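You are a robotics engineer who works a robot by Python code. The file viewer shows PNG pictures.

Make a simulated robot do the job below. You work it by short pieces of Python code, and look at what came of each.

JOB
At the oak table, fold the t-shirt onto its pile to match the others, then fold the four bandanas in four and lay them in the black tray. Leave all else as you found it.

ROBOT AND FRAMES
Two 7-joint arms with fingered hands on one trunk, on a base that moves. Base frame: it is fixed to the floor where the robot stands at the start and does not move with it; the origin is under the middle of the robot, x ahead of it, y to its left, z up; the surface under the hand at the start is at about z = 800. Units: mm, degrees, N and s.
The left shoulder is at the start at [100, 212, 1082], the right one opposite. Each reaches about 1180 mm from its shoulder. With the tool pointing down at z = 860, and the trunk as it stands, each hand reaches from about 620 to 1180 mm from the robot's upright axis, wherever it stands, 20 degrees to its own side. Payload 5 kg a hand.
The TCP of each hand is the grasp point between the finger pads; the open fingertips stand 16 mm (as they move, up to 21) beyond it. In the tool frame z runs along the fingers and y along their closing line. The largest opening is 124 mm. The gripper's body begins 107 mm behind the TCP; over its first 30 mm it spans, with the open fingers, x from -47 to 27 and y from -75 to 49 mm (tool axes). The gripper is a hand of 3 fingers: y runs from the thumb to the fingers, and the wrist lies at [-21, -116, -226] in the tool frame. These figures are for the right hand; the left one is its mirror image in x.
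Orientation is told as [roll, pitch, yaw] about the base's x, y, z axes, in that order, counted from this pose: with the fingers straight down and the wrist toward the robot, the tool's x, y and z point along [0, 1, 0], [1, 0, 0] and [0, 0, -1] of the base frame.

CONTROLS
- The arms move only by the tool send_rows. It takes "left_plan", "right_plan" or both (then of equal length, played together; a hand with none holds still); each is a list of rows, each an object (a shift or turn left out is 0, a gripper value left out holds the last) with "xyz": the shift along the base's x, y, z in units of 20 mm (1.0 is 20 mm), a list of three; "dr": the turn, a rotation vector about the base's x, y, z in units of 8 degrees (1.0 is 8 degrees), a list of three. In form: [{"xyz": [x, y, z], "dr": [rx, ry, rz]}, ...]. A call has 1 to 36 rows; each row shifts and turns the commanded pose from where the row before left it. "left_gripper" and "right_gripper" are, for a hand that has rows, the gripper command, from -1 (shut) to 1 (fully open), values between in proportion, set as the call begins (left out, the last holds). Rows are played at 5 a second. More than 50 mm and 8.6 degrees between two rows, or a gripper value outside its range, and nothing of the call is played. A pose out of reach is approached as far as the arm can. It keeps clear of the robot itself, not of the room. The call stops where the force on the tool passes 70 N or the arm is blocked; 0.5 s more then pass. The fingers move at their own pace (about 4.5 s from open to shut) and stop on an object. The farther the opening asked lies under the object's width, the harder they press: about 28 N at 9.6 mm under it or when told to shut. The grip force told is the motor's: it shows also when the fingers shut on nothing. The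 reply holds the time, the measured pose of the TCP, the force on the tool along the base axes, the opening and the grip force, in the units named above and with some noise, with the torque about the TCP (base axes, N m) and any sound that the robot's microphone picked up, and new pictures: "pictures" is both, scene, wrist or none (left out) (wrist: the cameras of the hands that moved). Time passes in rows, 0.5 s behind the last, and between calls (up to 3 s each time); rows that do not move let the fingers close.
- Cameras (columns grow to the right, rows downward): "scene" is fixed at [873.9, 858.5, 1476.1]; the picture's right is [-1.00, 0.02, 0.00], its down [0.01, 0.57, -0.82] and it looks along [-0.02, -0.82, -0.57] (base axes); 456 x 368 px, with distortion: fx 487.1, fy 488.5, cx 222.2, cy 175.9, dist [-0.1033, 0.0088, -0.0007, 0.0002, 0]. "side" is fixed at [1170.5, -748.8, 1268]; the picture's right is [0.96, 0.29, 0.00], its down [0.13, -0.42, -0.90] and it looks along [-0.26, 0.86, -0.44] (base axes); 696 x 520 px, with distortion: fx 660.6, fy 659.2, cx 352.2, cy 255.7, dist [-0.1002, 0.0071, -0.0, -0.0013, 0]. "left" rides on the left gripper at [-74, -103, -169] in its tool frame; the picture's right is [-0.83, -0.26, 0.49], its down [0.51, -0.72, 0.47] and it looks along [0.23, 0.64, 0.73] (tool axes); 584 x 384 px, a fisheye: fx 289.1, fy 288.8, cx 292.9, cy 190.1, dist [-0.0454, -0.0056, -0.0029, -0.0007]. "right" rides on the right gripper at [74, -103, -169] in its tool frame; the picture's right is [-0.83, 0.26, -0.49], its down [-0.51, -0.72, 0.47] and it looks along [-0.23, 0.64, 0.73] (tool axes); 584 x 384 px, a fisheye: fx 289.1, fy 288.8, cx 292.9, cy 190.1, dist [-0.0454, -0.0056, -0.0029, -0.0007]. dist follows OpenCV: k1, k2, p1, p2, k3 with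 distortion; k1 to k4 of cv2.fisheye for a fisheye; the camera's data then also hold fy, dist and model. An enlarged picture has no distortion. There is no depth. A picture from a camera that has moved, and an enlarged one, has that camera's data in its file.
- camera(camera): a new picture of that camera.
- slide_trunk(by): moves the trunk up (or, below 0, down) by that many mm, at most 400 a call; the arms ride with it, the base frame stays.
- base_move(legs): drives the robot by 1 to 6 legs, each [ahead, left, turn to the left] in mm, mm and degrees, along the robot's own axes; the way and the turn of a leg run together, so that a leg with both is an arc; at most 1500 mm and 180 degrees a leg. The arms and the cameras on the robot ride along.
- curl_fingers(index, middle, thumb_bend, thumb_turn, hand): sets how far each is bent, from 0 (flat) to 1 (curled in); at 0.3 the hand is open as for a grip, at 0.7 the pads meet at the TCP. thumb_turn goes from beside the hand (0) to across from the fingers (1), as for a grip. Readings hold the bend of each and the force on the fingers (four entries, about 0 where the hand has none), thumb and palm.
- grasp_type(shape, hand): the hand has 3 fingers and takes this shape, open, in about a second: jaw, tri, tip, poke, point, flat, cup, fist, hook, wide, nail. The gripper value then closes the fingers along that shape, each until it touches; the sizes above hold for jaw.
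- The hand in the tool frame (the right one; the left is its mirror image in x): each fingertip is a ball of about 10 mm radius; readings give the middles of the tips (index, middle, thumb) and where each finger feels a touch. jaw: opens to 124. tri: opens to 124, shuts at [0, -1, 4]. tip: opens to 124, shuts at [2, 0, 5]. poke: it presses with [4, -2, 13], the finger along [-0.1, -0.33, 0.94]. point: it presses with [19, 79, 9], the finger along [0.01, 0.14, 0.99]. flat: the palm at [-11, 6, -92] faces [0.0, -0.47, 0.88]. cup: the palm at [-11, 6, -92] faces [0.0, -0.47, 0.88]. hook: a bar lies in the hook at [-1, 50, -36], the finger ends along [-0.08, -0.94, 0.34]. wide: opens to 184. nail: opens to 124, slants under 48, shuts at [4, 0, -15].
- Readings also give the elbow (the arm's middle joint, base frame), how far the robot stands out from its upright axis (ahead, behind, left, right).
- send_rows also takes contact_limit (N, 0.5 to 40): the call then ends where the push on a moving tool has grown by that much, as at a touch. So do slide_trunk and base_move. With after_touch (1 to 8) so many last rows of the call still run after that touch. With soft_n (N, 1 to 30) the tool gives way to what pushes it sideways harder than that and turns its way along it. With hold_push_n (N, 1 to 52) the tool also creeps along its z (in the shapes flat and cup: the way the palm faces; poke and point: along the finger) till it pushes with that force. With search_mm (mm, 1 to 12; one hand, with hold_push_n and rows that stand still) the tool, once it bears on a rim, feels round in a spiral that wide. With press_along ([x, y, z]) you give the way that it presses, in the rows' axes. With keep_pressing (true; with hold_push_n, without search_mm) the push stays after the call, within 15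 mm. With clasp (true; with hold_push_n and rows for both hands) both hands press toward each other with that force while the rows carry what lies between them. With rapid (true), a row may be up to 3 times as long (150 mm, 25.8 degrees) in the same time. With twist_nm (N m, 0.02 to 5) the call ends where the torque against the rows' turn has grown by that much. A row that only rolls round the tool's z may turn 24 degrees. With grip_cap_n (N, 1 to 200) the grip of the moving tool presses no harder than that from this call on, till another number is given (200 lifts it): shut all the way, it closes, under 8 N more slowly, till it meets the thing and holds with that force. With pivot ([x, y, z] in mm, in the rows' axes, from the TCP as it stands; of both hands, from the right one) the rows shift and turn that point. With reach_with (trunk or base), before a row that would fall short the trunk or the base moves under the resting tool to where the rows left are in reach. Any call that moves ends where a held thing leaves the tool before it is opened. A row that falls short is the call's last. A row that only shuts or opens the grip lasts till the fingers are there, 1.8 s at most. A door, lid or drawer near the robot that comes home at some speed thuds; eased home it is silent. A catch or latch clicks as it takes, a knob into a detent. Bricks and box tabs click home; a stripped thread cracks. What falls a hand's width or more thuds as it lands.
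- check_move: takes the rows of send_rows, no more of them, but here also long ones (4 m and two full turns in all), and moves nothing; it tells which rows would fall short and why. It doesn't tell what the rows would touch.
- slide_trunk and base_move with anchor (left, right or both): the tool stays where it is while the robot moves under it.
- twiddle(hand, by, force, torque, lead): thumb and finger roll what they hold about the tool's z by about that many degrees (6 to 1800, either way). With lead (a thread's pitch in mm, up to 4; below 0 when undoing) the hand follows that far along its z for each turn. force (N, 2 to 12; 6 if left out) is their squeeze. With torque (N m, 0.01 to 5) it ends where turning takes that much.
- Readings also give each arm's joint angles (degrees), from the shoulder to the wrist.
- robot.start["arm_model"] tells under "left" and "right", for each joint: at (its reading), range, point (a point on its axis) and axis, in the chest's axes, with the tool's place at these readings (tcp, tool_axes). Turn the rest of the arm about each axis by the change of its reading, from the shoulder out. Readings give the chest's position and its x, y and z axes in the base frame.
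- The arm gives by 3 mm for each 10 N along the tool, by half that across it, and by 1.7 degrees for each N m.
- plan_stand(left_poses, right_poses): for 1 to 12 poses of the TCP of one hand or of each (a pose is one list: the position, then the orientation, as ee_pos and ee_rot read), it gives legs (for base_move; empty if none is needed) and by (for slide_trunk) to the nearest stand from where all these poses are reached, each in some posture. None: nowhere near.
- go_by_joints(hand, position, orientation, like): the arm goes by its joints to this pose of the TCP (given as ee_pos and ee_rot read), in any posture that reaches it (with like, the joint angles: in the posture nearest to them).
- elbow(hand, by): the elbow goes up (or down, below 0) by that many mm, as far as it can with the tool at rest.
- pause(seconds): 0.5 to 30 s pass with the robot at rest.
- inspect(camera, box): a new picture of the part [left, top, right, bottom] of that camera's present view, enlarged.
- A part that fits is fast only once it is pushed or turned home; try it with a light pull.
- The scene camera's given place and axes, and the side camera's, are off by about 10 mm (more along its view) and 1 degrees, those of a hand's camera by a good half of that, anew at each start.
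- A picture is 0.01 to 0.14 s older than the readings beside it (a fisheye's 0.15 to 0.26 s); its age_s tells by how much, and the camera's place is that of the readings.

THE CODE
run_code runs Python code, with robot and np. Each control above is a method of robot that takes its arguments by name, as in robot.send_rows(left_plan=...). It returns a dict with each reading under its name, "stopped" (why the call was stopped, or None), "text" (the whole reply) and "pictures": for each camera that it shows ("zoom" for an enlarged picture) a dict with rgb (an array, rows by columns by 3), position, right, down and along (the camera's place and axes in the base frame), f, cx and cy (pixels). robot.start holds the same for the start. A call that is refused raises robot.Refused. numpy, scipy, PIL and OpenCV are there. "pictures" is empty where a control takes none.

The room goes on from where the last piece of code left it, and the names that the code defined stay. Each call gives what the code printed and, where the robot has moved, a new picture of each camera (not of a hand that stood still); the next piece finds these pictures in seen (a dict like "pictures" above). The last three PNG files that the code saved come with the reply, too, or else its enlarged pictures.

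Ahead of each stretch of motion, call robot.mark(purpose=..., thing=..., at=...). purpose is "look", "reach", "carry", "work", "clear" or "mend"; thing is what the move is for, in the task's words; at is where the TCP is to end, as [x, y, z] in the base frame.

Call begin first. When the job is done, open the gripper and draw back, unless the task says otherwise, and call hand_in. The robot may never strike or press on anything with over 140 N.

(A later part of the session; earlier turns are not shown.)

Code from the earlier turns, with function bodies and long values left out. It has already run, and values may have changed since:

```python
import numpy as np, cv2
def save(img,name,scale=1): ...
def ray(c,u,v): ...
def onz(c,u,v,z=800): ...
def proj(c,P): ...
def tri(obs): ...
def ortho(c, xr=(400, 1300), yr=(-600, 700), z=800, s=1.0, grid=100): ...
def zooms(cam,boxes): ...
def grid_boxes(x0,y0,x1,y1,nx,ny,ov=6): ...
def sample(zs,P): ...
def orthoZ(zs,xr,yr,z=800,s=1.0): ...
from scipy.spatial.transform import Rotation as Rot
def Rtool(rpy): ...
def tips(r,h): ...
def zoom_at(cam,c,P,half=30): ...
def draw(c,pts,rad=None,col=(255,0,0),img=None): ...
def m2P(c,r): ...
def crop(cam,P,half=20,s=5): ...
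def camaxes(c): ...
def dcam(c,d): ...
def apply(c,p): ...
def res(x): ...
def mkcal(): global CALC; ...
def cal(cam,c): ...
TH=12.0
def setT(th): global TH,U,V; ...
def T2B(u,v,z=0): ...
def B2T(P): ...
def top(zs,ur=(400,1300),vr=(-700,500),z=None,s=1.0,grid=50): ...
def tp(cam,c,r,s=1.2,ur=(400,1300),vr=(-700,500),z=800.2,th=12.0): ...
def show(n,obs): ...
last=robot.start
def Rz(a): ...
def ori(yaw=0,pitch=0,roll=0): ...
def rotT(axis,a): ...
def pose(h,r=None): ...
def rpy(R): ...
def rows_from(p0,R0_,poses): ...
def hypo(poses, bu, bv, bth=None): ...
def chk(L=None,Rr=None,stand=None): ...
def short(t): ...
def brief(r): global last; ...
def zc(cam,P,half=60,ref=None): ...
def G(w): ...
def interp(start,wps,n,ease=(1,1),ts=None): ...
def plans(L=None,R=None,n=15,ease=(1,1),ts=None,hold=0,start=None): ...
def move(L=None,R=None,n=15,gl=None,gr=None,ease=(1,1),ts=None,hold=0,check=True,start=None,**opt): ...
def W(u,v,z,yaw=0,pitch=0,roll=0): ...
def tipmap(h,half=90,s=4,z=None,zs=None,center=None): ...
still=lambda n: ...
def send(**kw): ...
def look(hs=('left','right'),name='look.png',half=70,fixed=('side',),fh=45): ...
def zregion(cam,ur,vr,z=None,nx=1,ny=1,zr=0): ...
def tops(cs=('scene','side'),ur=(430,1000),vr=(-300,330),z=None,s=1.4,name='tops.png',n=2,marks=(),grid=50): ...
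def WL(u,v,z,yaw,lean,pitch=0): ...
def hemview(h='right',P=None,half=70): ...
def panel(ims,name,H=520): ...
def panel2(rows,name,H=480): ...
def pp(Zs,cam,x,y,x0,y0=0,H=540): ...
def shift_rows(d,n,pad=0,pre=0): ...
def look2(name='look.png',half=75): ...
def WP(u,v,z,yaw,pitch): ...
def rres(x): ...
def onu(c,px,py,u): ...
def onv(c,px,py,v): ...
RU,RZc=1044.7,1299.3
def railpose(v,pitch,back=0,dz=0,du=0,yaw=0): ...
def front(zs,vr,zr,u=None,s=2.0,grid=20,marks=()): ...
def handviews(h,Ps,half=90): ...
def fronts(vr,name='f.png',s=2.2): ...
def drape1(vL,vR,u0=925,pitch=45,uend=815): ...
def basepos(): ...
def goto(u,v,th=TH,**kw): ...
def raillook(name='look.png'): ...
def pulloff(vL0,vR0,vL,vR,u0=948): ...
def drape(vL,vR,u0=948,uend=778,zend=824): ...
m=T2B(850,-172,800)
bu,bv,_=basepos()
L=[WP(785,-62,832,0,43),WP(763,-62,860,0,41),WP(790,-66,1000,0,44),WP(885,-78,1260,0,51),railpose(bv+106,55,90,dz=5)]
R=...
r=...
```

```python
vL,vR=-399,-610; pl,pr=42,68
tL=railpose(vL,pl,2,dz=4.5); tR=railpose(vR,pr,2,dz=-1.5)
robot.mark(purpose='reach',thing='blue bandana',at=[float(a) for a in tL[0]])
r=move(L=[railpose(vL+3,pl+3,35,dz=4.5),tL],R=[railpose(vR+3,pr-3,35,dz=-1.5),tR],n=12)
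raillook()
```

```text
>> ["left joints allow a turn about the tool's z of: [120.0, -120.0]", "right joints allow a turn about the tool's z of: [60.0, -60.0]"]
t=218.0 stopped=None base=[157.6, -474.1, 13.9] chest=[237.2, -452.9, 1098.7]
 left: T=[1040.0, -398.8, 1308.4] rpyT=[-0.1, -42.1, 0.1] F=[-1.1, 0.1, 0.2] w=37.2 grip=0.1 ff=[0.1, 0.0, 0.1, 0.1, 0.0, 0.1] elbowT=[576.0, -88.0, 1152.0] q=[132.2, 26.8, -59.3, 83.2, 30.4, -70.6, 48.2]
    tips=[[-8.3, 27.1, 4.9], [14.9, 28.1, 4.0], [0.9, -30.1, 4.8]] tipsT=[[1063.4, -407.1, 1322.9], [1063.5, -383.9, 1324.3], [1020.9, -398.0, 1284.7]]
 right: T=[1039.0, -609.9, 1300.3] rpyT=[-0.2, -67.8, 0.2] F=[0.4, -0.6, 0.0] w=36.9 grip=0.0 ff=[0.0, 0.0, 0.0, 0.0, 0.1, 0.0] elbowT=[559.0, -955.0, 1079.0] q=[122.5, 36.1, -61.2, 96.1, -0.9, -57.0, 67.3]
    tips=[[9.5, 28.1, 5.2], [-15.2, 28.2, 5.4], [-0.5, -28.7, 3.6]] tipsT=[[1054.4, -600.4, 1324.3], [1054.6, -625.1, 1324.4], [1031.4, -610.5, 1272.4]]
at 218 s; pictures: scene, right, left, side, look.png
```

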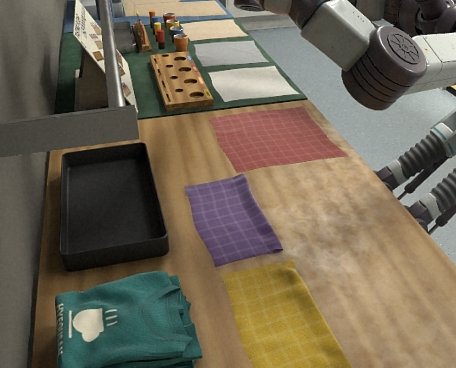

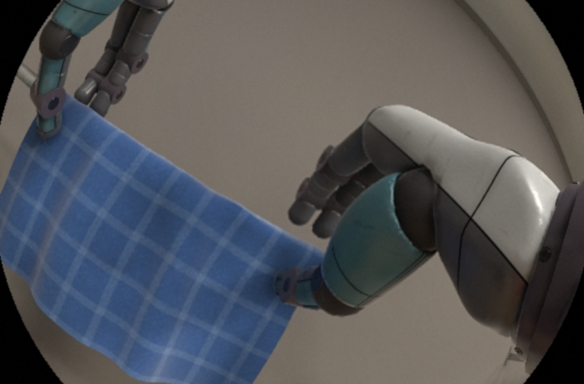

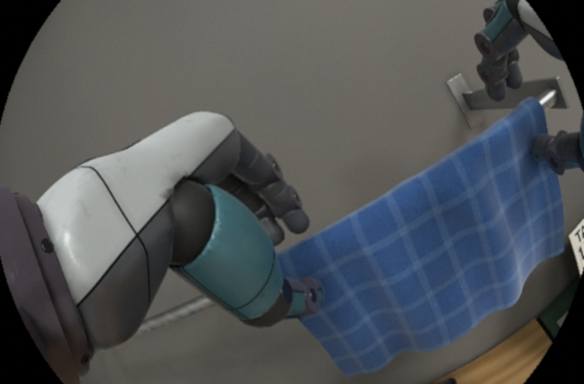

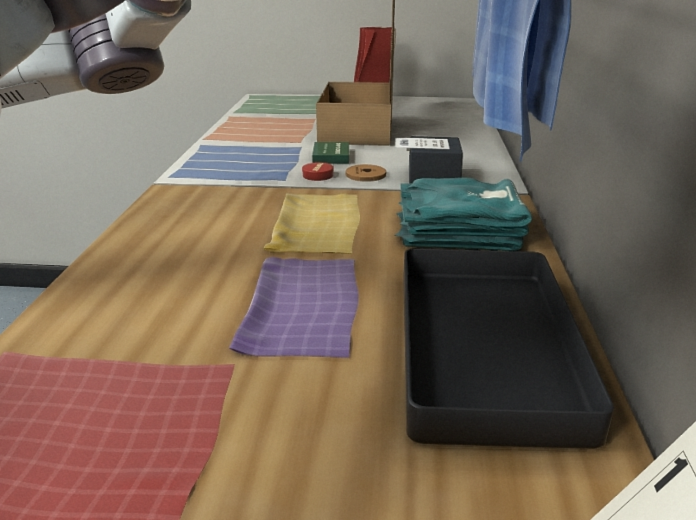

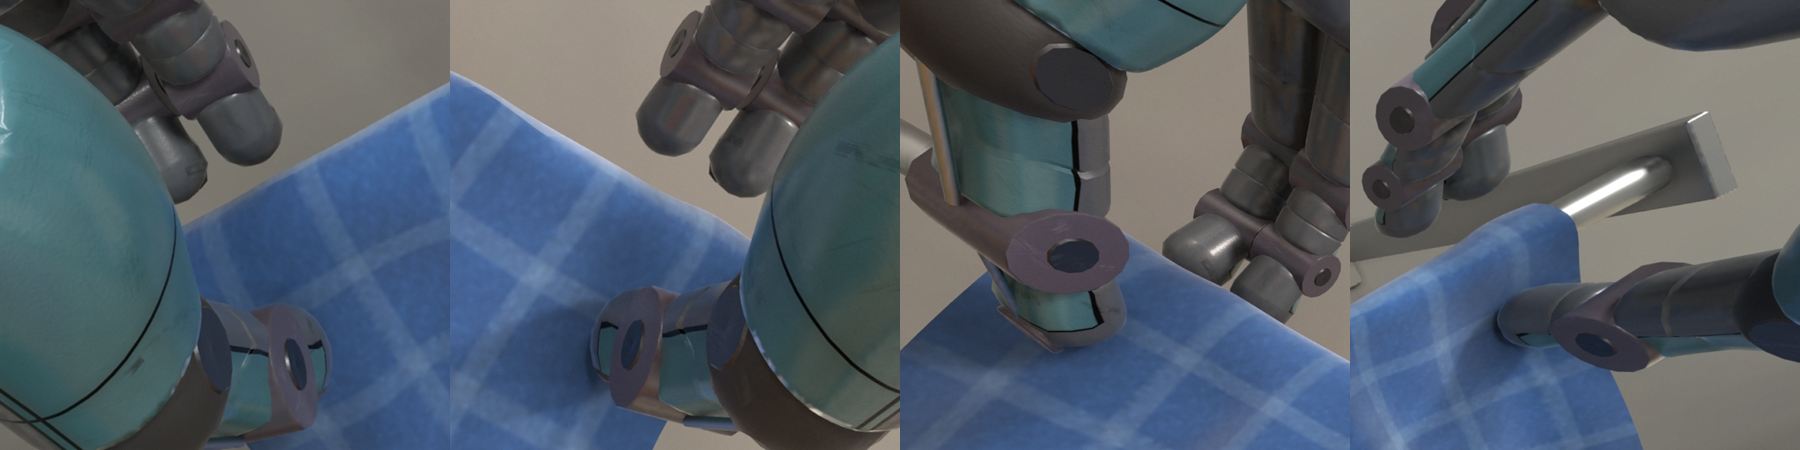

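```python
r=move(L=[railpose(vL,pl,2,dz=6)],R=[railpose(vR,pr,2,dz=-1)],n=3,hold=3,gl=0,gr=0,grip_cap_n=8)
tL=railpose(vL,pl,26,dz=6); tR=railpose(vR,pr,26,dz=-1)
ok=all(3<r[h+'_gripper_width']<14 for h in ('left','right'))
print(ok)
if ok:
    robot.mark(purpose='work',thing='blue bandana',at=[float(a) for a in tL[0]])
    r=move(L=[tL],R=[tR],n=12,ease=(0,0),gl=0,gr=0,grip_cap_n=14)
raillook()
```

```text
>> ["left joints allow a turn about the tool's z of: [120.0, -120.0]", "right joints allow a turn about the tool's z of: [60.0, -60.0]"]
t=220.1 stopped=None base=[157.6, -474.1, 13.9] chest=[236.5, -453.0, 1098.6]
 left: T=[1040.2, -398.6, 1312.1] rpyT=[0.0, -41.9, 0.1] F=[0.3, 0.3, 4.2] w=6.5 grip=7.5 ff=[1.0, 0.1, 0.0, 0.0, 0.8, 0.1] elbowT=[577.0, -89.0, 1154.0] q=[132.5, 26.5, -59.2, 82.6, 30.8, -70.7, 47.7]
    tips=[[-8.9, 12.9, 5.8], [15.3, 13.7, 4.9], [1.0, -19.4, 4.0]] tipsT=[[1053.7, -407.5, 1316.4], [1053.6, -383.3, 1317.6], [1028.4, -397.6, 1296.2]]
 right: T=[1036.7, -609.7, 1303.6] rpyT=[-0.2, -68.1, 0.2] F=[-0.5, -0.9, 4.3] w=5.6 grip=6.2 ff=[0.0, 0.1, 0.1, 0.0, 0.0, 0.1] elbowT=[558.0, -956.0, 1079.0] q=[122.6, 36.1, -61.1, 96.2, -1.0, -57.0, 67.3]
    tips=[[9.2, 10.7, 5.8], [-15.6, 12.2, 7.3], [0.2, -20.9, 4.5]] tipsT=[[1046.1, -600.5, 1311.4], [1048.1, -625.3, 1312.2], [1033.1, -609.6, 1282.5]]
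True
>> ["left joints allow a turn about the tool's z of: [120.0, -80.0]", "right joints allow a turn about the tool's z of: [70.0, -60.0]"]
t=223.8 stopped=None base=[157.6, -474.1, 13.9] chest=[238.0, -452.6, 1095.4]
 left: T=[1023.8, -398.4, 1326.6] rpyT=[-0.1, -42.0, 0.1] F=[-0.9, -0.1, -0.2] w=0.0 grip=14.1 ff=[0.0, 0.0, 0.1, 0.1, 0.1, 0.0] elbowT=[573.0, -83.0, 1163.0] q=[134.4, 27.3, -59.5, 84.4, 32.3, -72.5, 48.1]
    tips=[[-8.9, 6.2, 6.3], [14.4, 7.6, 4.3], [0.4, -11.9, 3.5]] tipsT=[[1032.6, -407.3, 1326.1], [1032.3, -384.0, 1328.5], [1017.3, -398.0, 1316.0]]
 right: T=[1017.1, -609.9, 1307.1] rpyT=[-0.1, -68.0, 0.1] F=[0.5, -0.5, 0.3] w=0.0 grip=14.1 ff=[0.1, 0.0, 0.1, 0.0, 0.0, 0.1] elbowT=[555.0, -965.0, 1082.0] q=[123.6, 37.4, -61.3, 99.4, 0.4, -59.4, 67.1]
    tips=[[9.3, 4.2, 5.7], [-14.1, 4.2, 3.9], [-0.1, -12.7, 3.7]] tipsT=[[1024.0, -600.6, 1308.9], [1022.3, -624.0, 1309.5], [1015.8, -610.0, 1293.9]]
at 225 s; pictures: scene, right, left, side, look.png
```

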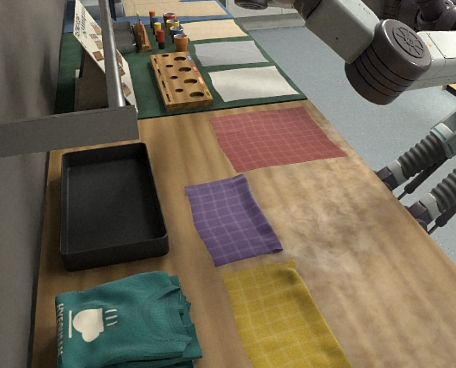

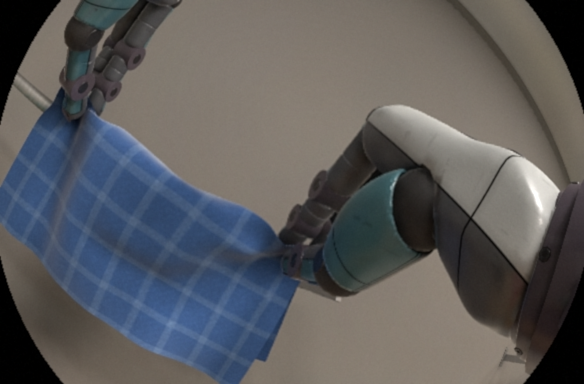

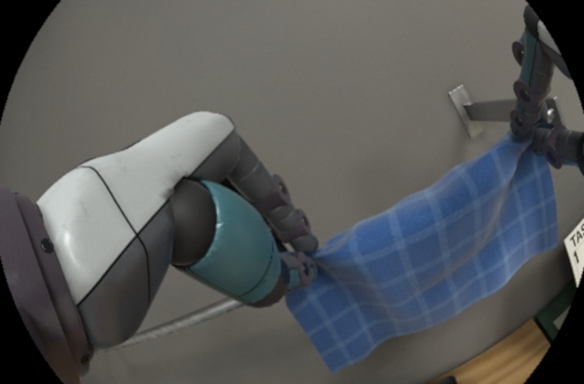

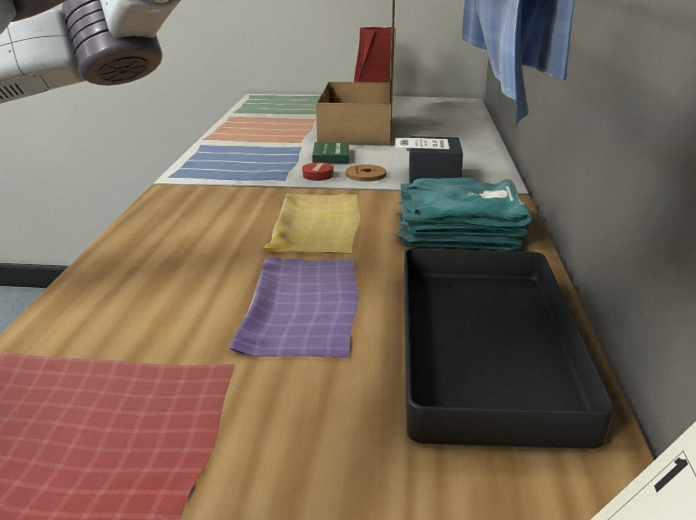

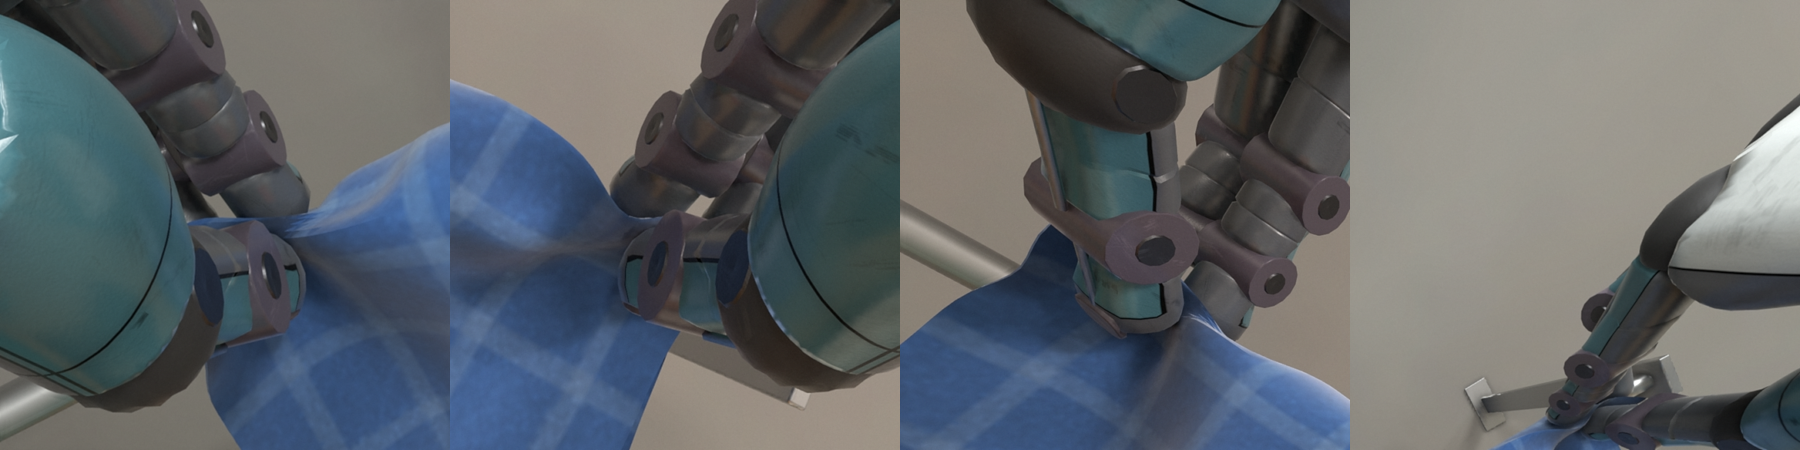

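```python
L,R,ts=pulloff(vL,vR,-384,-601,u0=964)
L[0]=WP(985,vL+1,1339,0,43); R[0]=WP(980,vR+1,1322,0,61); R[1]=WP(915,-607,1323,0,51)
robot.mark(purpose='carry',thing='blue bandana',at=[float(a) for a in L[-1][0]])
r=move(L=L,R=R,n=24,ts=ts,gl=0,gr=0,grip_cap_n=200)
m=T2B(965,-492,920)
panel2([[zc('left',m,170)['rgb'],zc('scene',m,70)['rgb'],zc('side',m,140)['rgb']]],'look.png',H=520)
```

```text
>> ["left joints allow a turn about the tool's z of: [70.0, -90.0]", "right joints allow a turn about the tool's z of: [70.0, -70.0]"]
t=230.7 stopped=None base=[157.6, -474.1, 13.9] chest=[237.3, -452.7, 1098.7]
 left: T=[965.2, -383.9, 1004.0] rpyT=[0.3, -45.1, -0.2] F=[-1.0, -1.7, 0.2] w=0.0 grip=27.8 ff=[0.0, 0.0, 0.0, 0.0, 0.0, 0.1] elbowT=[507.0, 10.0, 979.0] q=[107.8, 40.7, -67.6, 110.2, 5.1, -67.8, 71.0]
    tips=[[-9.5, 5.6, 5.0], [16.3, 4.3, 2.7], [2.5, -9.6, 1.3]] tipsT=[[972.7, -393.4, 1004.4], [970.1, -367.6, 1005.2], [959.3, -381.3, 996.3]]
 right: T=[965.5, -600.9, 999.1] rpyT=[0.1, -45.1, -0.0] F=[-0.3, 1.1, -0.1] w=0.0 grip=28.2 ff=[0.0, 0.1, 0.1, 0.1, 0.0, 0.0] elbowT=[513.0, -1002.0, 987.0] q=[108.6, 43.0, -69.2, 111.1, 4.7, -68.3, 73.3]
    tips=[[9.6, 4.6, 6.2], [-15.4, 2.0, 3.8], [0.2, -10.8, 3.8]] tipsT=[[973.1, -591.3, 998.0], [969.6, -616.3, 997.8], [960.6, -600.7, 988.8]]
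at 231 s; pictures: scene, right, left, side, look.png
```

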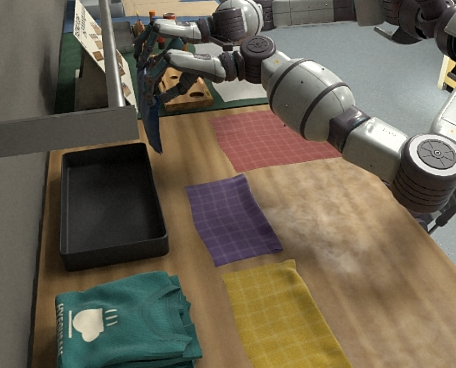

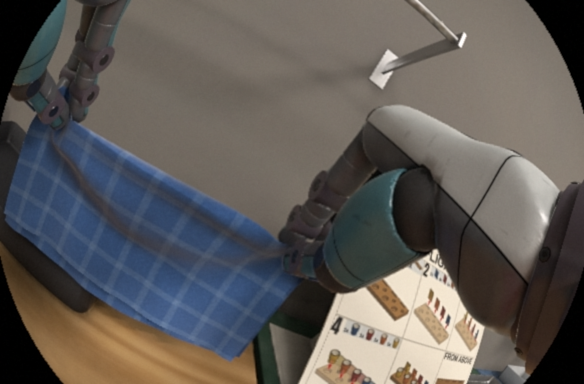

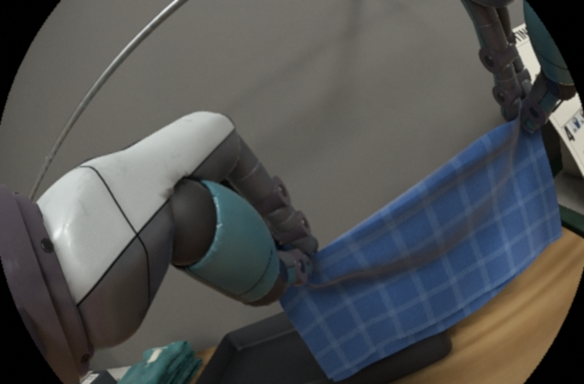

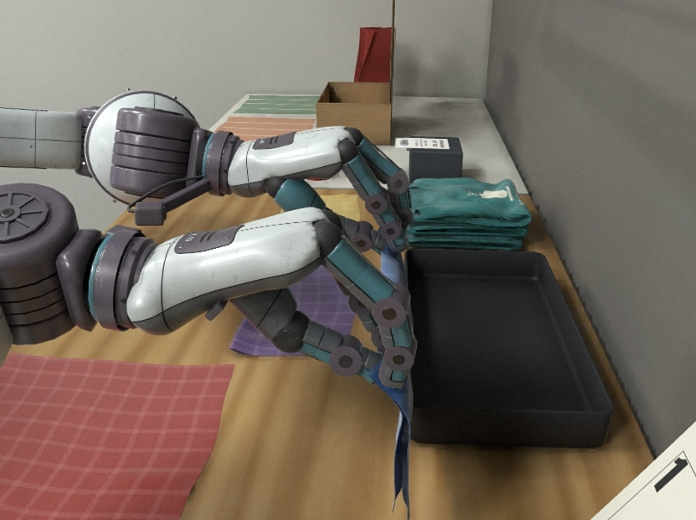

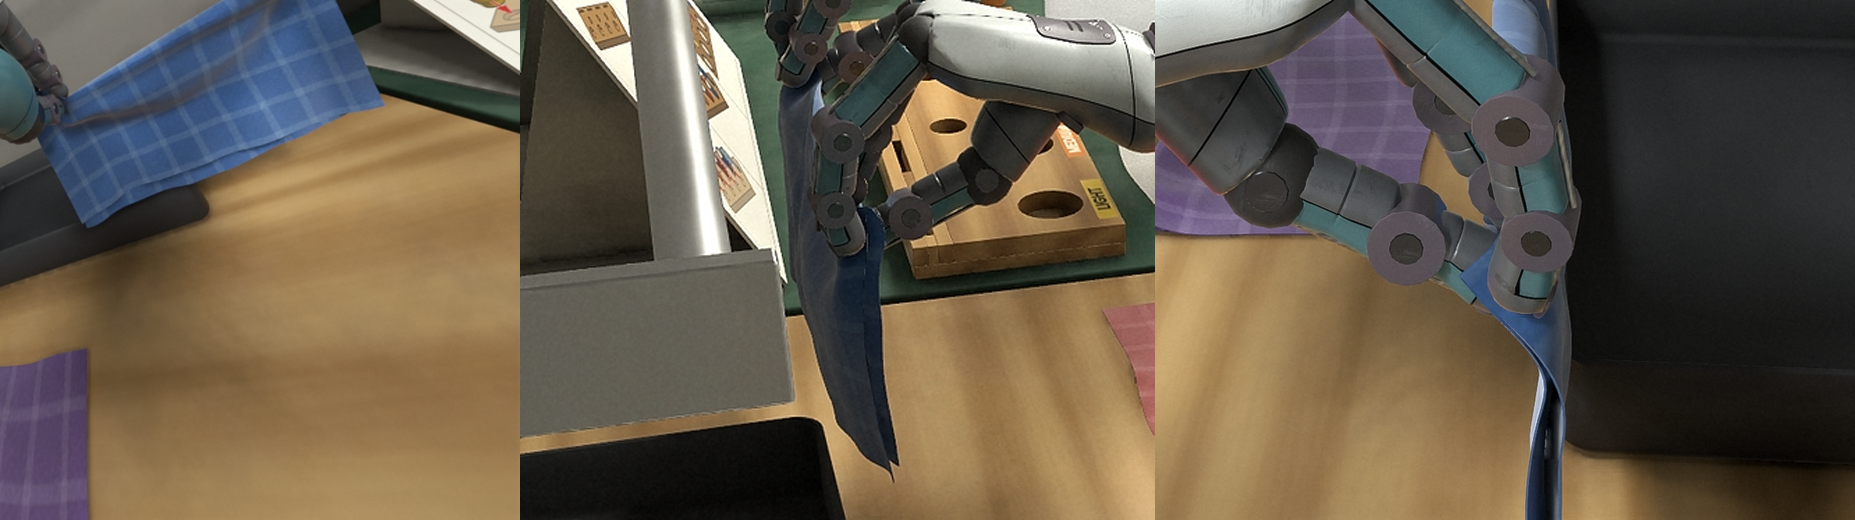

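```python
pts=[(963,962),(948,938),(905,905),(857,858),(821,824)]; ps=(45,45,45,44,43)
L=[WP(u,-385.5,z+5,0,p) for (u,z),p in zip(pts,ps)]; R=[WP(u,-599.5,z,0,p) for (u,z),p in zip(pts,ps)]
robot.mark(purpose='work',thing='blue bandana',at=[float(a) for a in L[-1][0]])
r=move(L=L,R=R,n=18)
m=T2B(880,-492,800)
panel2([[zc('scene',m,50)['rgb'],zc('side',m,140)['rgb']]],'look.png',H=640)
```

```text
>> ["left joints allow a turn about the tool's z of: [100.0, -90.0]", "right joints allow a turn about the tool's z of: [90.0, -100.0]"]
t=234.8 stopped=None base=[157.6, -474.1, 13.9] chest=[237.1, -452.9, 1099.1]
 left: T=[820.9, -385.8, 828.9] rpyT=[0.2, -42.9, -0.4] F=[-0.9, -0.3, 0.5] w=0.0 grip=27.8 ff=[0.1, 0.1, 0.0, 0.0, 0.0, 0.0] elbowT=[427.0, 51.0, 893.0] q=[90.6, 47.4, -73.9, 126.5, -13.4, -74.6, 81.9]
    tips=[[-9.2, 4.8, 6.3], [16.3, 4.3, 2.7], [1.7, -8.2, 2.0]] tipsT=[[828.7, -395.0, 827.5], [826.0, -369.5, 829.9], [816.3, -384.1, 821.9]]
 right: T=[821.1, -600.3, 824.5] rpyT=[0.4, -43.1, -0.4] F=[0.1, -0.2, 0.0] w=0.0 grip=27.8 ff=[0.0, 0.0, 0.1, 0.0, 0.0, 0.0] elbowT=[440.0, -1041.0, 903.0] q=[91.7, 49.3, -76.1, 127.1, -14.2, -76.1, 84.9]
    tips=[[9.6, 4.6, 6.2], [-15.4, 2.0, 3.8], [0.2, -10.8, 3.8]] tipsT=[[828.7, -590.7, 823.2], [825.1, -615.7, 823.0], [815.8, -600.0, 814.3]]
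at 235 s; pictures: scene, right, left, side, look.png
```

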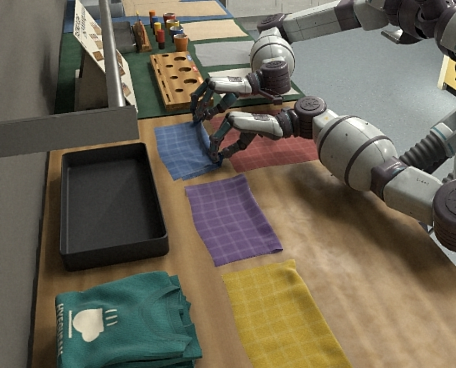

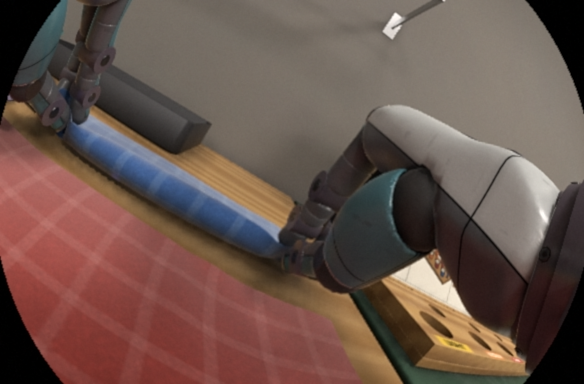

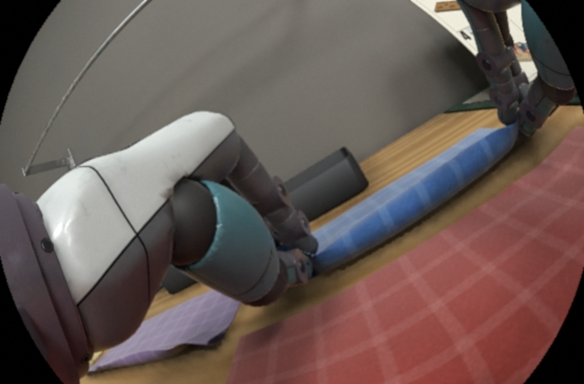

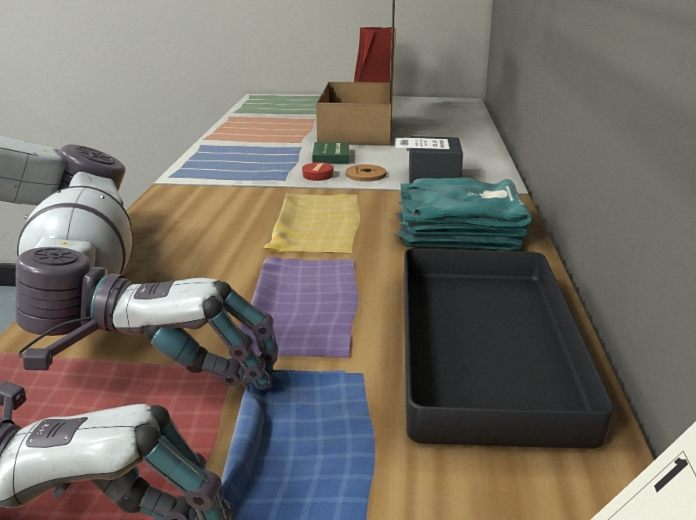

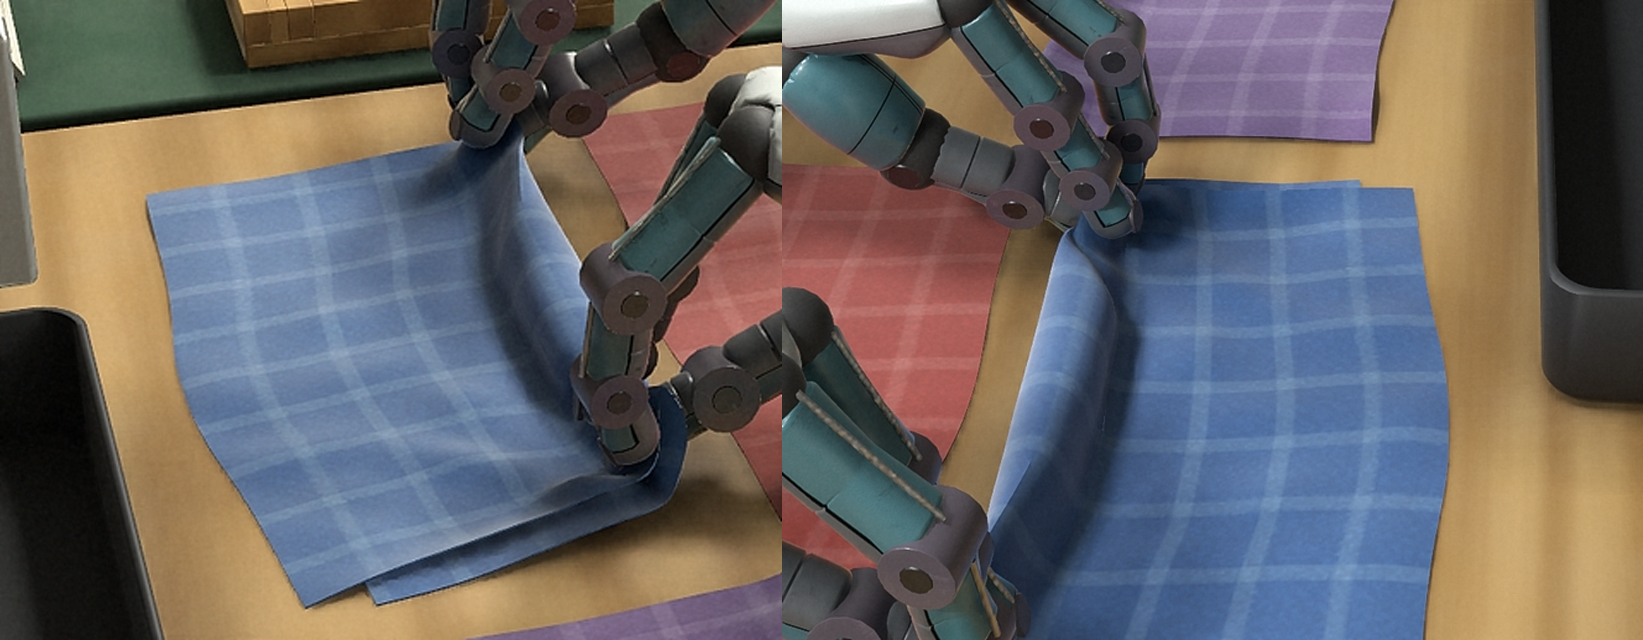

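```python
panel2([[zc('scene',T2B(915,-360,800),22)['rgb'],zc('scene',T2B(840,-360,810),25)['rgb']],[zc('side',T2B(915,-365,800),40)['rgb'],zc('right',T2B(830,-450,810),70)['rgb'],zc('left',T2B(830,-520,810),70)['rgb']]],'look.png',H=560)
```

```text
at 235 s; pictures: look.png
```

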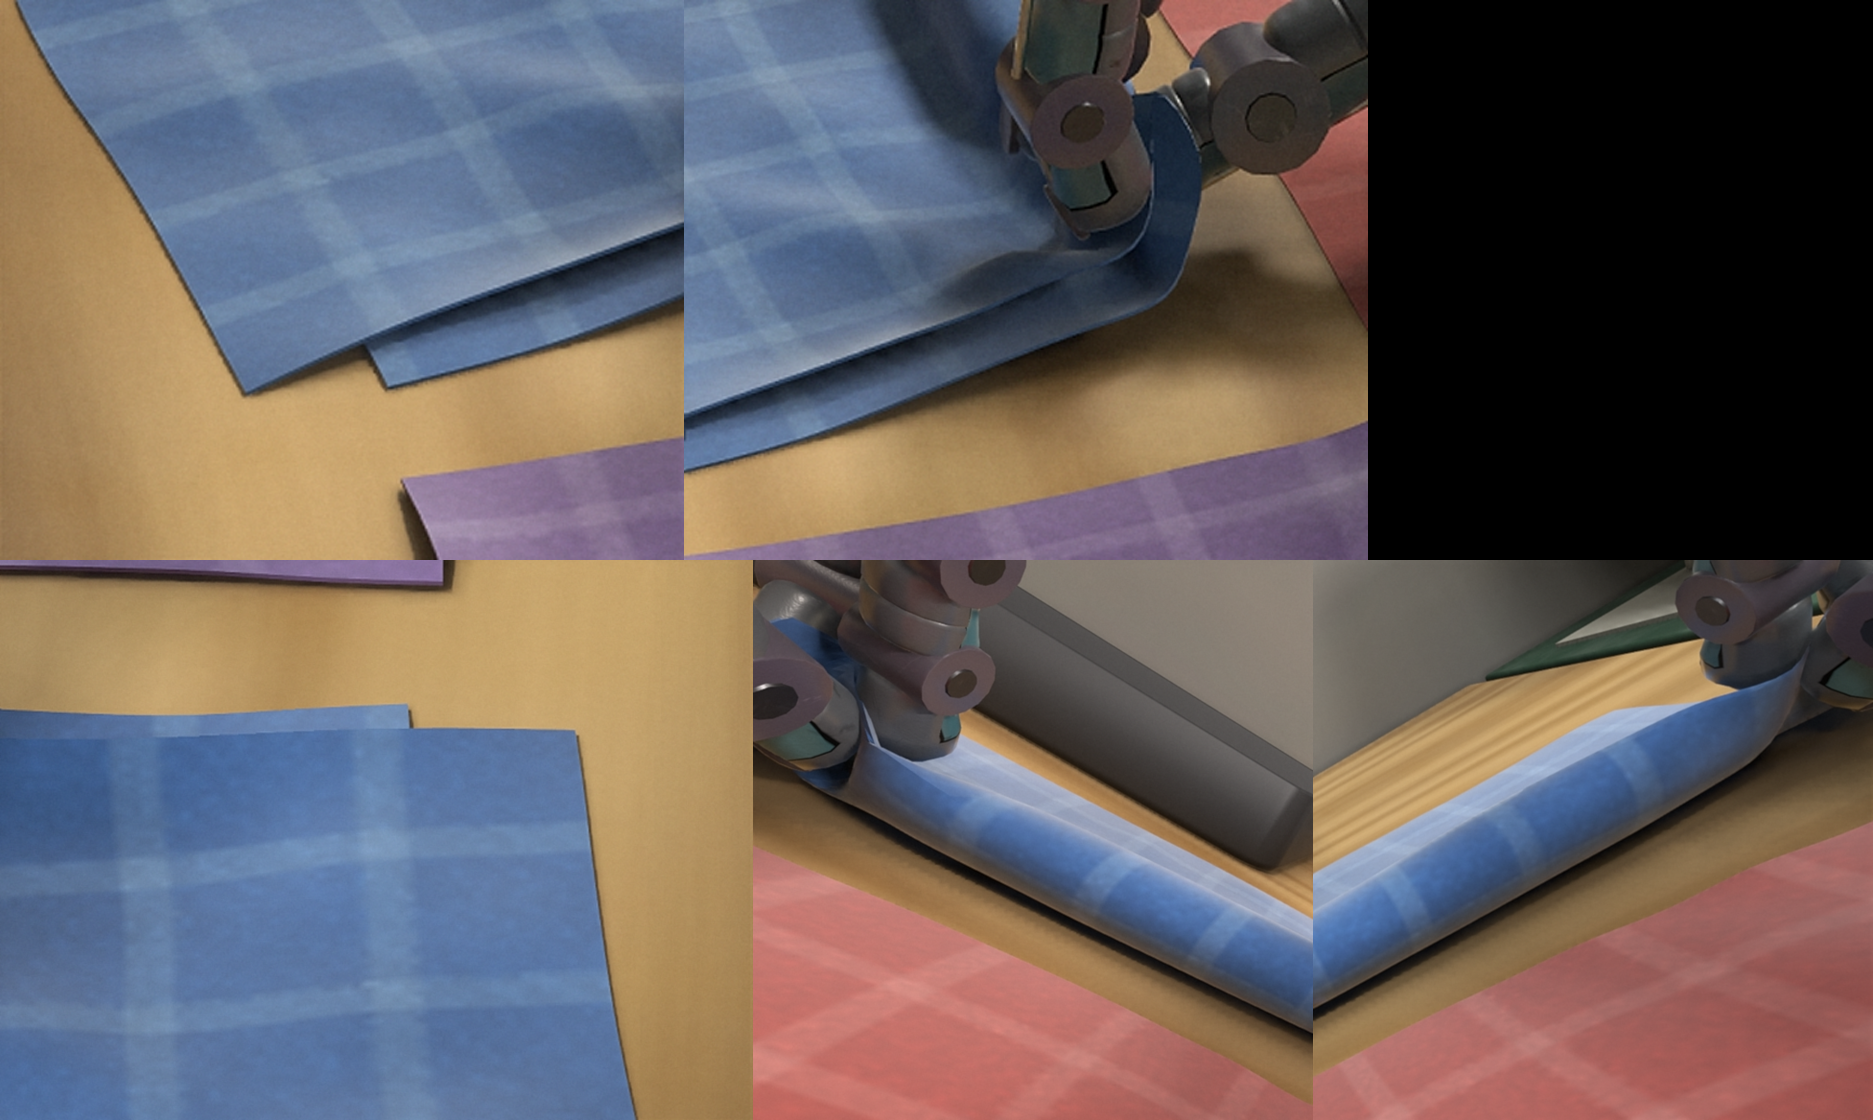

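View /workdir/runs/start0/look.png

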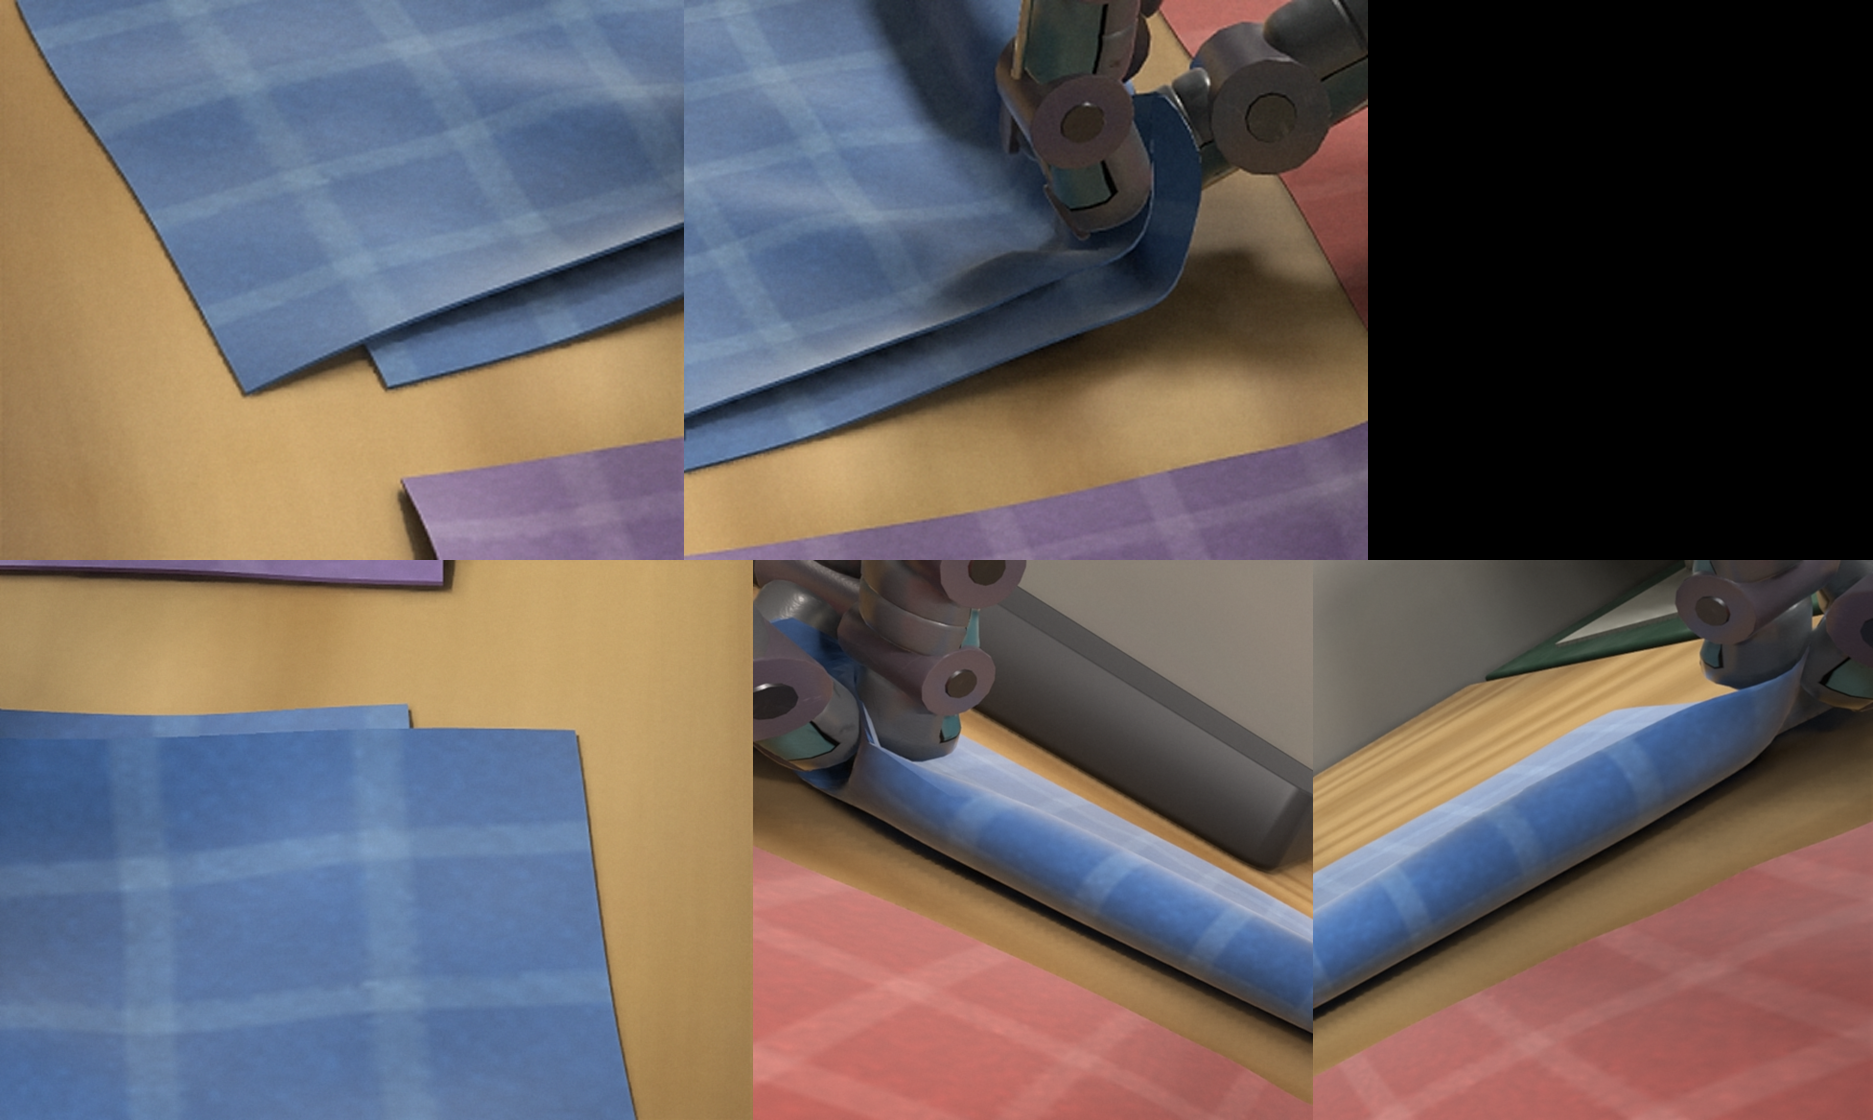

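```python
print(robot.start['text'][:1500] if 'text' in robot.start else robot.start.keys())
am=robot.start['arm_model']; print(am['right'])
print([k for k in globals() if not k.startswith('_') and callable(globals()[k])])
```

```text
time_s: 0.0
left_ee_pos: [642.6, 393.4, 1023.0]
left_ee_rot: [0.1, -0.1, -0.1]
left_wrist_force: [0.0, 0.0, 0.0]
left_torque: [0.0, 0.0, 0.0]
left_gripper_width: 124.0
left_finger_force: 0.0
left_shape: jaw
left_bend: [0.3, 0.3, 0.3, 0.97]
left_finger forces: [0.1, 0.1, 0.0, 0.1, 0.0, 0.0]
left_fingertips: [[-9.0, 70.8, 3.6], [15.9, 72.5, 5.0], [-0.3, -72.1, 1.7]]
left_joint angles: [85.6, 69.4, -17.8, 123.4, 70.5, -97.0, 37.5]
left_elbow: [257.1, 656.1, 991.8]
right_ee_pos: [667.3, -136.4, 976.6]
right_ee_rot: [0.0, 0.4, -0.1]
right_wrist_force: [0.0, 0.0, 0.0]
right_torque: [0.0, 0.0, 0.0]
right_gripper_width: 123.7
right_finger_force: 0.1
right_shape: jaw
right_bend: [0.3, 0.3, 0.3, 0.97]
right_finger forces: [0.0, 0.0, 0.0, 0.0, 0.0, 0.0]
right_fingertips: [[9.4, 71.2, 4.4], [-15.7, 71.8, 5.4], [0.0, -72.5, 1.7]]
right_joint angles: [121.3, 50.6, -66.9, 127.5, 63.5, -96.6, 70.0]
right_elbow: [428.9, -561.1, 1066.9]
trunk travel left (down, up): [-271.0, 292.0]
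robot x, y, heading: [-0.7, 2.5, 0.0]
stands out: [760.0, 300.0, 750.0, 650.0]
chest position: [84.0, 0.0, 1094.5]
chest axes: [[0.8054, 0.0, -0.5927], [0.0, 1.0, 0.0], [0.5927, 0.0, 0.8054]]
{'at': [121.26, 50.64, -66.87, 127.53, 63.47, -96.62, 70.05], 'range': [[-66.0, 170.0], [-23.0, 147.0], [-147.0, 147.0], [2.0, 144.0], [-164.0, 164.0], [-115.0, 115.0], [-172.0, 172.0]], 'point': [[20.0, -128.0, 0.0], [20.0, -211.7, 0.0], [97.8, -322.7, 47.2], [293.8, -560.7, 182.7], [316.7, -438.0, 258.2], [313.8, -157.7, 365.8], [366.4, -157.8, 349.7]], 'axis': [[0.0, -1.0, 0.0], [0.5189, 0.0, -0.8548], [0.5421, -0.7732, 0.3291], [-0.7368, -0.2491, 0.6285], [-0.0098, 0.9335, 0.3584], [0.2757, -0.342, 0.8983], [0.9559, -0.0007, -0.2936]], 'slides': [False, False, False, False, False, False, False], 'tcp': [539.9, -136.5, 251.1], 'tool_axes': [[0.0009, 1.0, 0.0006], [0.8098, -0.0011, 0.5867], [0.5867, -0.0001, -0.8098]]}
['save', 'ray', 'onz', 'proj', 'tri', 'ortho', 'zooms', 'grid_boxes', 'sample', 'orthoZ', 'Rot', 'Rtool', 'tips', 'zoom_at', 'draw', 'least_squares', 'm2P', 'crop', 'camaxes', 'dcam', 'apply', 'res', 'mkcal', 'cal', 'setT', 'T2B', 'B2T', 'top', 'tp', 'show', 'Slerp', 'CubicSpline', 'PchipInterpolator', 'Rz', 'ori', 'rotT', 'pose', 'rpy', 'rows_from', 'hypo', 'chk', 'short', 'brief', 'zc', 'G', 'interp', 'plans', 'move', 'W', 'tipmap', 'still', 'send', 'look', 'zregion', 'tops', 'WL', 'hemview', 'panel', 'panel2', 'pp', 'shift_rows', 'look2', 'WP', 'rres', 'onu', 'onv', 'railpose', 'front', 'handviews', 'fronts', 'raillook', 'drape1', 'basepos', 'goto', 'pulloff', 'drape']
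at 235 s; pictures: none, as the robot has not moved
```

```python
def rod(a,t):
    K=np.array([[0,-a[2],a[1]],[a[2],0,-a[0]],[-a[1],a[0],0]]); return np.eye(3)+np.sin(t)*K+(1-np.cos(t))*K@K
AM={h:{k:np.array(v,float) for k,v in am[h].items()} for h in ('left','right')}
for h in AM: AM[h]['axis']/=np.linalg.norm(AM[h]['axis'],axis=1)[:,None]
def fk(h,q):
    m=AM[h]; R=np.eye(3); t=np.zeros(3); pts=[];axs=[]
    for i in range(7):
        p=m['point'][i]; pts.append(R@p+t); axs.append(R@m['axis'][i])
        Ri=rod(m['axis'][i],np.radians(q[i]-m['at'][i])); t=t+R@(p-Ri@p); R=R@Ri
    return R@m['tcp']+t,R@m['tool_axes'].T,np.array(pts),np.array(axs)
def chest(r=None):
    r=r or last; return np.array(r['chest position'],float),np.array(r['chest axes'],float).T
cp,cR=chest()
for h in ('left','right'):
    p,R,pts,_=fk(h,last[h+'_joint angles']); print(h,cp+cR@p,last[h+'_ee_pos'],np.degrees(Rot.from_matrix(cR@R@pose(h)[1].T).magnitude()),cp+cR@pts[3],last[h+'_elbow'])
def chest_at(u,v,th=TH):
    x,y,t=last['robot x, y, heading']; cp,cR=chest(); M=Rz(th-t)
    return T2B(u,v,0)+M@(cp-np.array([x,y,0])),M@cR
def ik(h,P,Rt,q0,ch,it=60):
    cp,cR=ch; p_=cR.T@(P-cp); R_=cR.T@Rt; q=np.array(q0,float); lo,hi=AM[h]['range'].T; mid=(lo+hi)/2
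    for k in range(it):
        p,R,pts,axs=fk(h,q)
        e=np.concatenate([(p_-p)/300,Rot.from_matrix(R_@R.T).as_rotvec()])
        if np.linalg.norm(e)<2e-4: break
        J=np.vstack([np.cross(axs,p-pts).T/300,axs.T])
        free=np.ones(7,bool)
        for _ in range(3):
            Jf=J*free; dq=np.degrees(Jf.T@np.linalg.solve(Jf@Jf.T+1e-3*np.eye(6),e))
            bad=((q+dq>hi)&(q>=hi-1e-6))|((q+dq<lo)&(q<=lo+1e-6))
            if not bad.any(): break
            free&=~bad
        s=min(1,12/np.abs(dq).max()); q=np.clip(q+s*dq,lo,hi)
    p,R,pts,axs=fk(h,q)
    return q,np.linalg.norm(p_-p),np.degrees(Rot.from_matrix(R_@R.T).magnitude()),[B2T(cp+cR@x) for x in pts]
def best(h,wp,stand,seeds=None,n=14):
    ch=chest_at(*stand); lo,hi=AM[h]['range'].T; out=[]; rng=np.random.default_rng(0)
    for k in range(n):
        q0=np.array([100,45,-60,90,40,-70,50.])+rng.normal(0,1,7)*[20,20,35,20,50,25,50]*(k>0)
        q,ep,er,pts=ik(h,*wp,np.clip(q0,lo,hi),ch)
        if ep<1 and er<0.5: out.append((np.minimum(q-lo,hi-q).min(),q,pts[3]))
    out=[o for o in out if o[2][2]>900]
    if not out: return None
    return max(out,key=lambda o:o[0])
import time
t0=time.time()
for stand in [(48,-497),(100,-330),(150,-330),(150,-250)]:
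    print('stand',stand)
    for h,yaw in (('left',-90),('right',90)):
        for u in (1020,1120):
            s=''
            for v,lean in ((-435,0),(-435,25),(-300,25),(-300,40),(-105,0),(-105,-25),(-240,-25),(-240,-40)):
                b=best(h,WL(u,v,830 if v in(-300,-240) else 940,yaw,lean),stand,n=6)
                s+=f' [{v},{lean}]:'+('  --' if b is None else f'{b[0]:4.0f}')
            print(' ',h,u,s)
print(time.time()-t0)
```

```text
left [ 886.29374898 -192.71381256  828.35862983] [886.3, -192.8, 828.9] 0.058229591008996884 [405.2559191  145.16288373 892.62619389] [405.0, 145.0, 893.1]
right [ 934.0901077  -401.90694944  823.66307428] [934.4, -401.8, 824.5] 0.10998505267731792 [ 660.42052351 -916.87614702  903.25126547] [661.2, -916.9, 903.2]
stand (48, -497)
  left 1020  [-435,0]:  30 [-435,25]:  33 [-300,25]:  17 [-300,40]:  -- [-105,0]:  -- [-105,-25]:  15 [-240,-25]:  28 [-240,-40]:  26
  left 1120  [-435,0]:  -- [-435,25]:  -- [-300,25]:  -- [-300,40]:  -- [-105,0]:  -- [-105,-25]:  -- [-240,-25]:  -- [-240,-40]:  --
  right 1020  [-435,0]:  24 [-435,25]:  -- [-300,25]:  -- [-300,40]:  -- [-105,0]:  -- [-105,-25]:  -- [-240,-25]:  -- [-240,-40]:  --
  right 1120  [-435,0]:  -- [-435,25]:  -- [-300,25]:  -- [-300,40]:  -- [-105,0]:  -- [-105,-25]:  -- [-240,-25]:  -- [-240,-40]:  --
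stand (100, -330)
  left 1020  [-435,0]:  32 [-435,25]:  38 [-300,25]:  41 [-300,40]:  38 [-105,0]:  29 [-105,-25]:  23 [-240,-25]:  32 [-240,-40]:  25
  left 1120  [-435,0]:  -- [-435,25]:  -- [-300,25]:  -- [-300,40]:  -- [-105,0]:  -- [-105,-25]:  -- [-240,-25]:  -- [-240,-40]:  --
  right 1020  [-435,0]:  34 [-435,25]:  24 [-300,25]:  30 [-300,40]:  22 [-105,0]:  17 [-105,-25]:  28 [-240,-25]:  39 [-240,-40]:  35
  right 1120  [-435,0]:  -- [-435,25]:  -- [-300,25]:  -- [-300,40]:  -- [-105,0]:  -- [-105,-25]:  -- [-240,-25]:  -- [-240,-40]:  --
stand (150, -330)
  left 1020  [-435,0]:  39 [-435,25]:  44 [-300,25]:  46 [-300,40]:  28 [-105,0]:  33 [-105,-25]:  24 [-240,-25]:  33 [-240,-40]:  25
  left 1120  [-435,0]:  18 [-435,25]:  31 [-300,25]:  33 [-300,40]:  28 [-105,0]:  24 [-105,-25]:  21 [-240,-25]:  30 [-240,-40]:  25
  right 1020  [-435,0]:  38 [-435,25]:  25 [-300,25]:  33 [-300,40]:  24 [-105,0]:  25 [-105,-25]:  35 [-240,-25]:  45 [-240,-40]:  27
  right 1120  [-435,0]:  29 [-435,25]:  22 [-300,25]:  10 [-300,40]:  -- [-105,0]:  -- [-105,-25]:   7 [-240,-25]:  30 [-240,-40]:  26
stand (150, -250)
  left 1020  [-435,0]:  30 [-435,25]:  39 [-300,25]:  47 [-300,40]:  32 [-105,0]:  36 [-105,-25]:  25 [-240,-25]:  33 [-240,-40]:  24
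  left 1120  [-435,0]:  -- [-435,25]:  21 [-300,25]:  32 [-300,40]:  28 [-105,0]:  28 [-105,-25]:  22 [-240,-25]:  23 [-240,-40]:  --
  right 1020  [-435,0]:  35 [-435,25]:  25 [-300,25]:  33 [-300,40]:  25 [-105,0]:  34 [-105,-25]:  40 [-240,-25]:  48 [-240,-40]:  30
  right 1120  [-435,0]:  26 [-435,25]:  22 [-300,25]:  28 [-300,40]:  17 [-105,0]:  -- [-105,-25]:  27 [-240,-25]:  33 [-240,-40]:  28
10.559399843215942
at 235 s; pictures: none, as the robot has not moved
```

```python
z=cal('scene',robot.inspect(camera='scene',box=[330,90,456,260])['pictures']['zoom'])
print(z['rgb'].shape)
bu,bv,_=basepos()
im=np.ascontiguousarray(z['rgb'].copy())
for du in (0,100,200,300):
    for zz in (200,400,600,800):
        P=T2B(bu+du,bv,zz); x,y=proj(z,P)[0]
        if x>-5000:
            cv2.circle(im,(int(x),int(y)),3,(255,0,0),-1); cv2.putText(im,f'{du},{zz}',(int(x)+4,int(y)),0,0.4,(255,255,0),1)
save(cv2.resize(im,None,fx=2,fy=2,interpolation=cv2.INTER_CUBIC),'legs.png')
```

```text
(373, 456, 3)
at 235 s; pictures: legs.png
```

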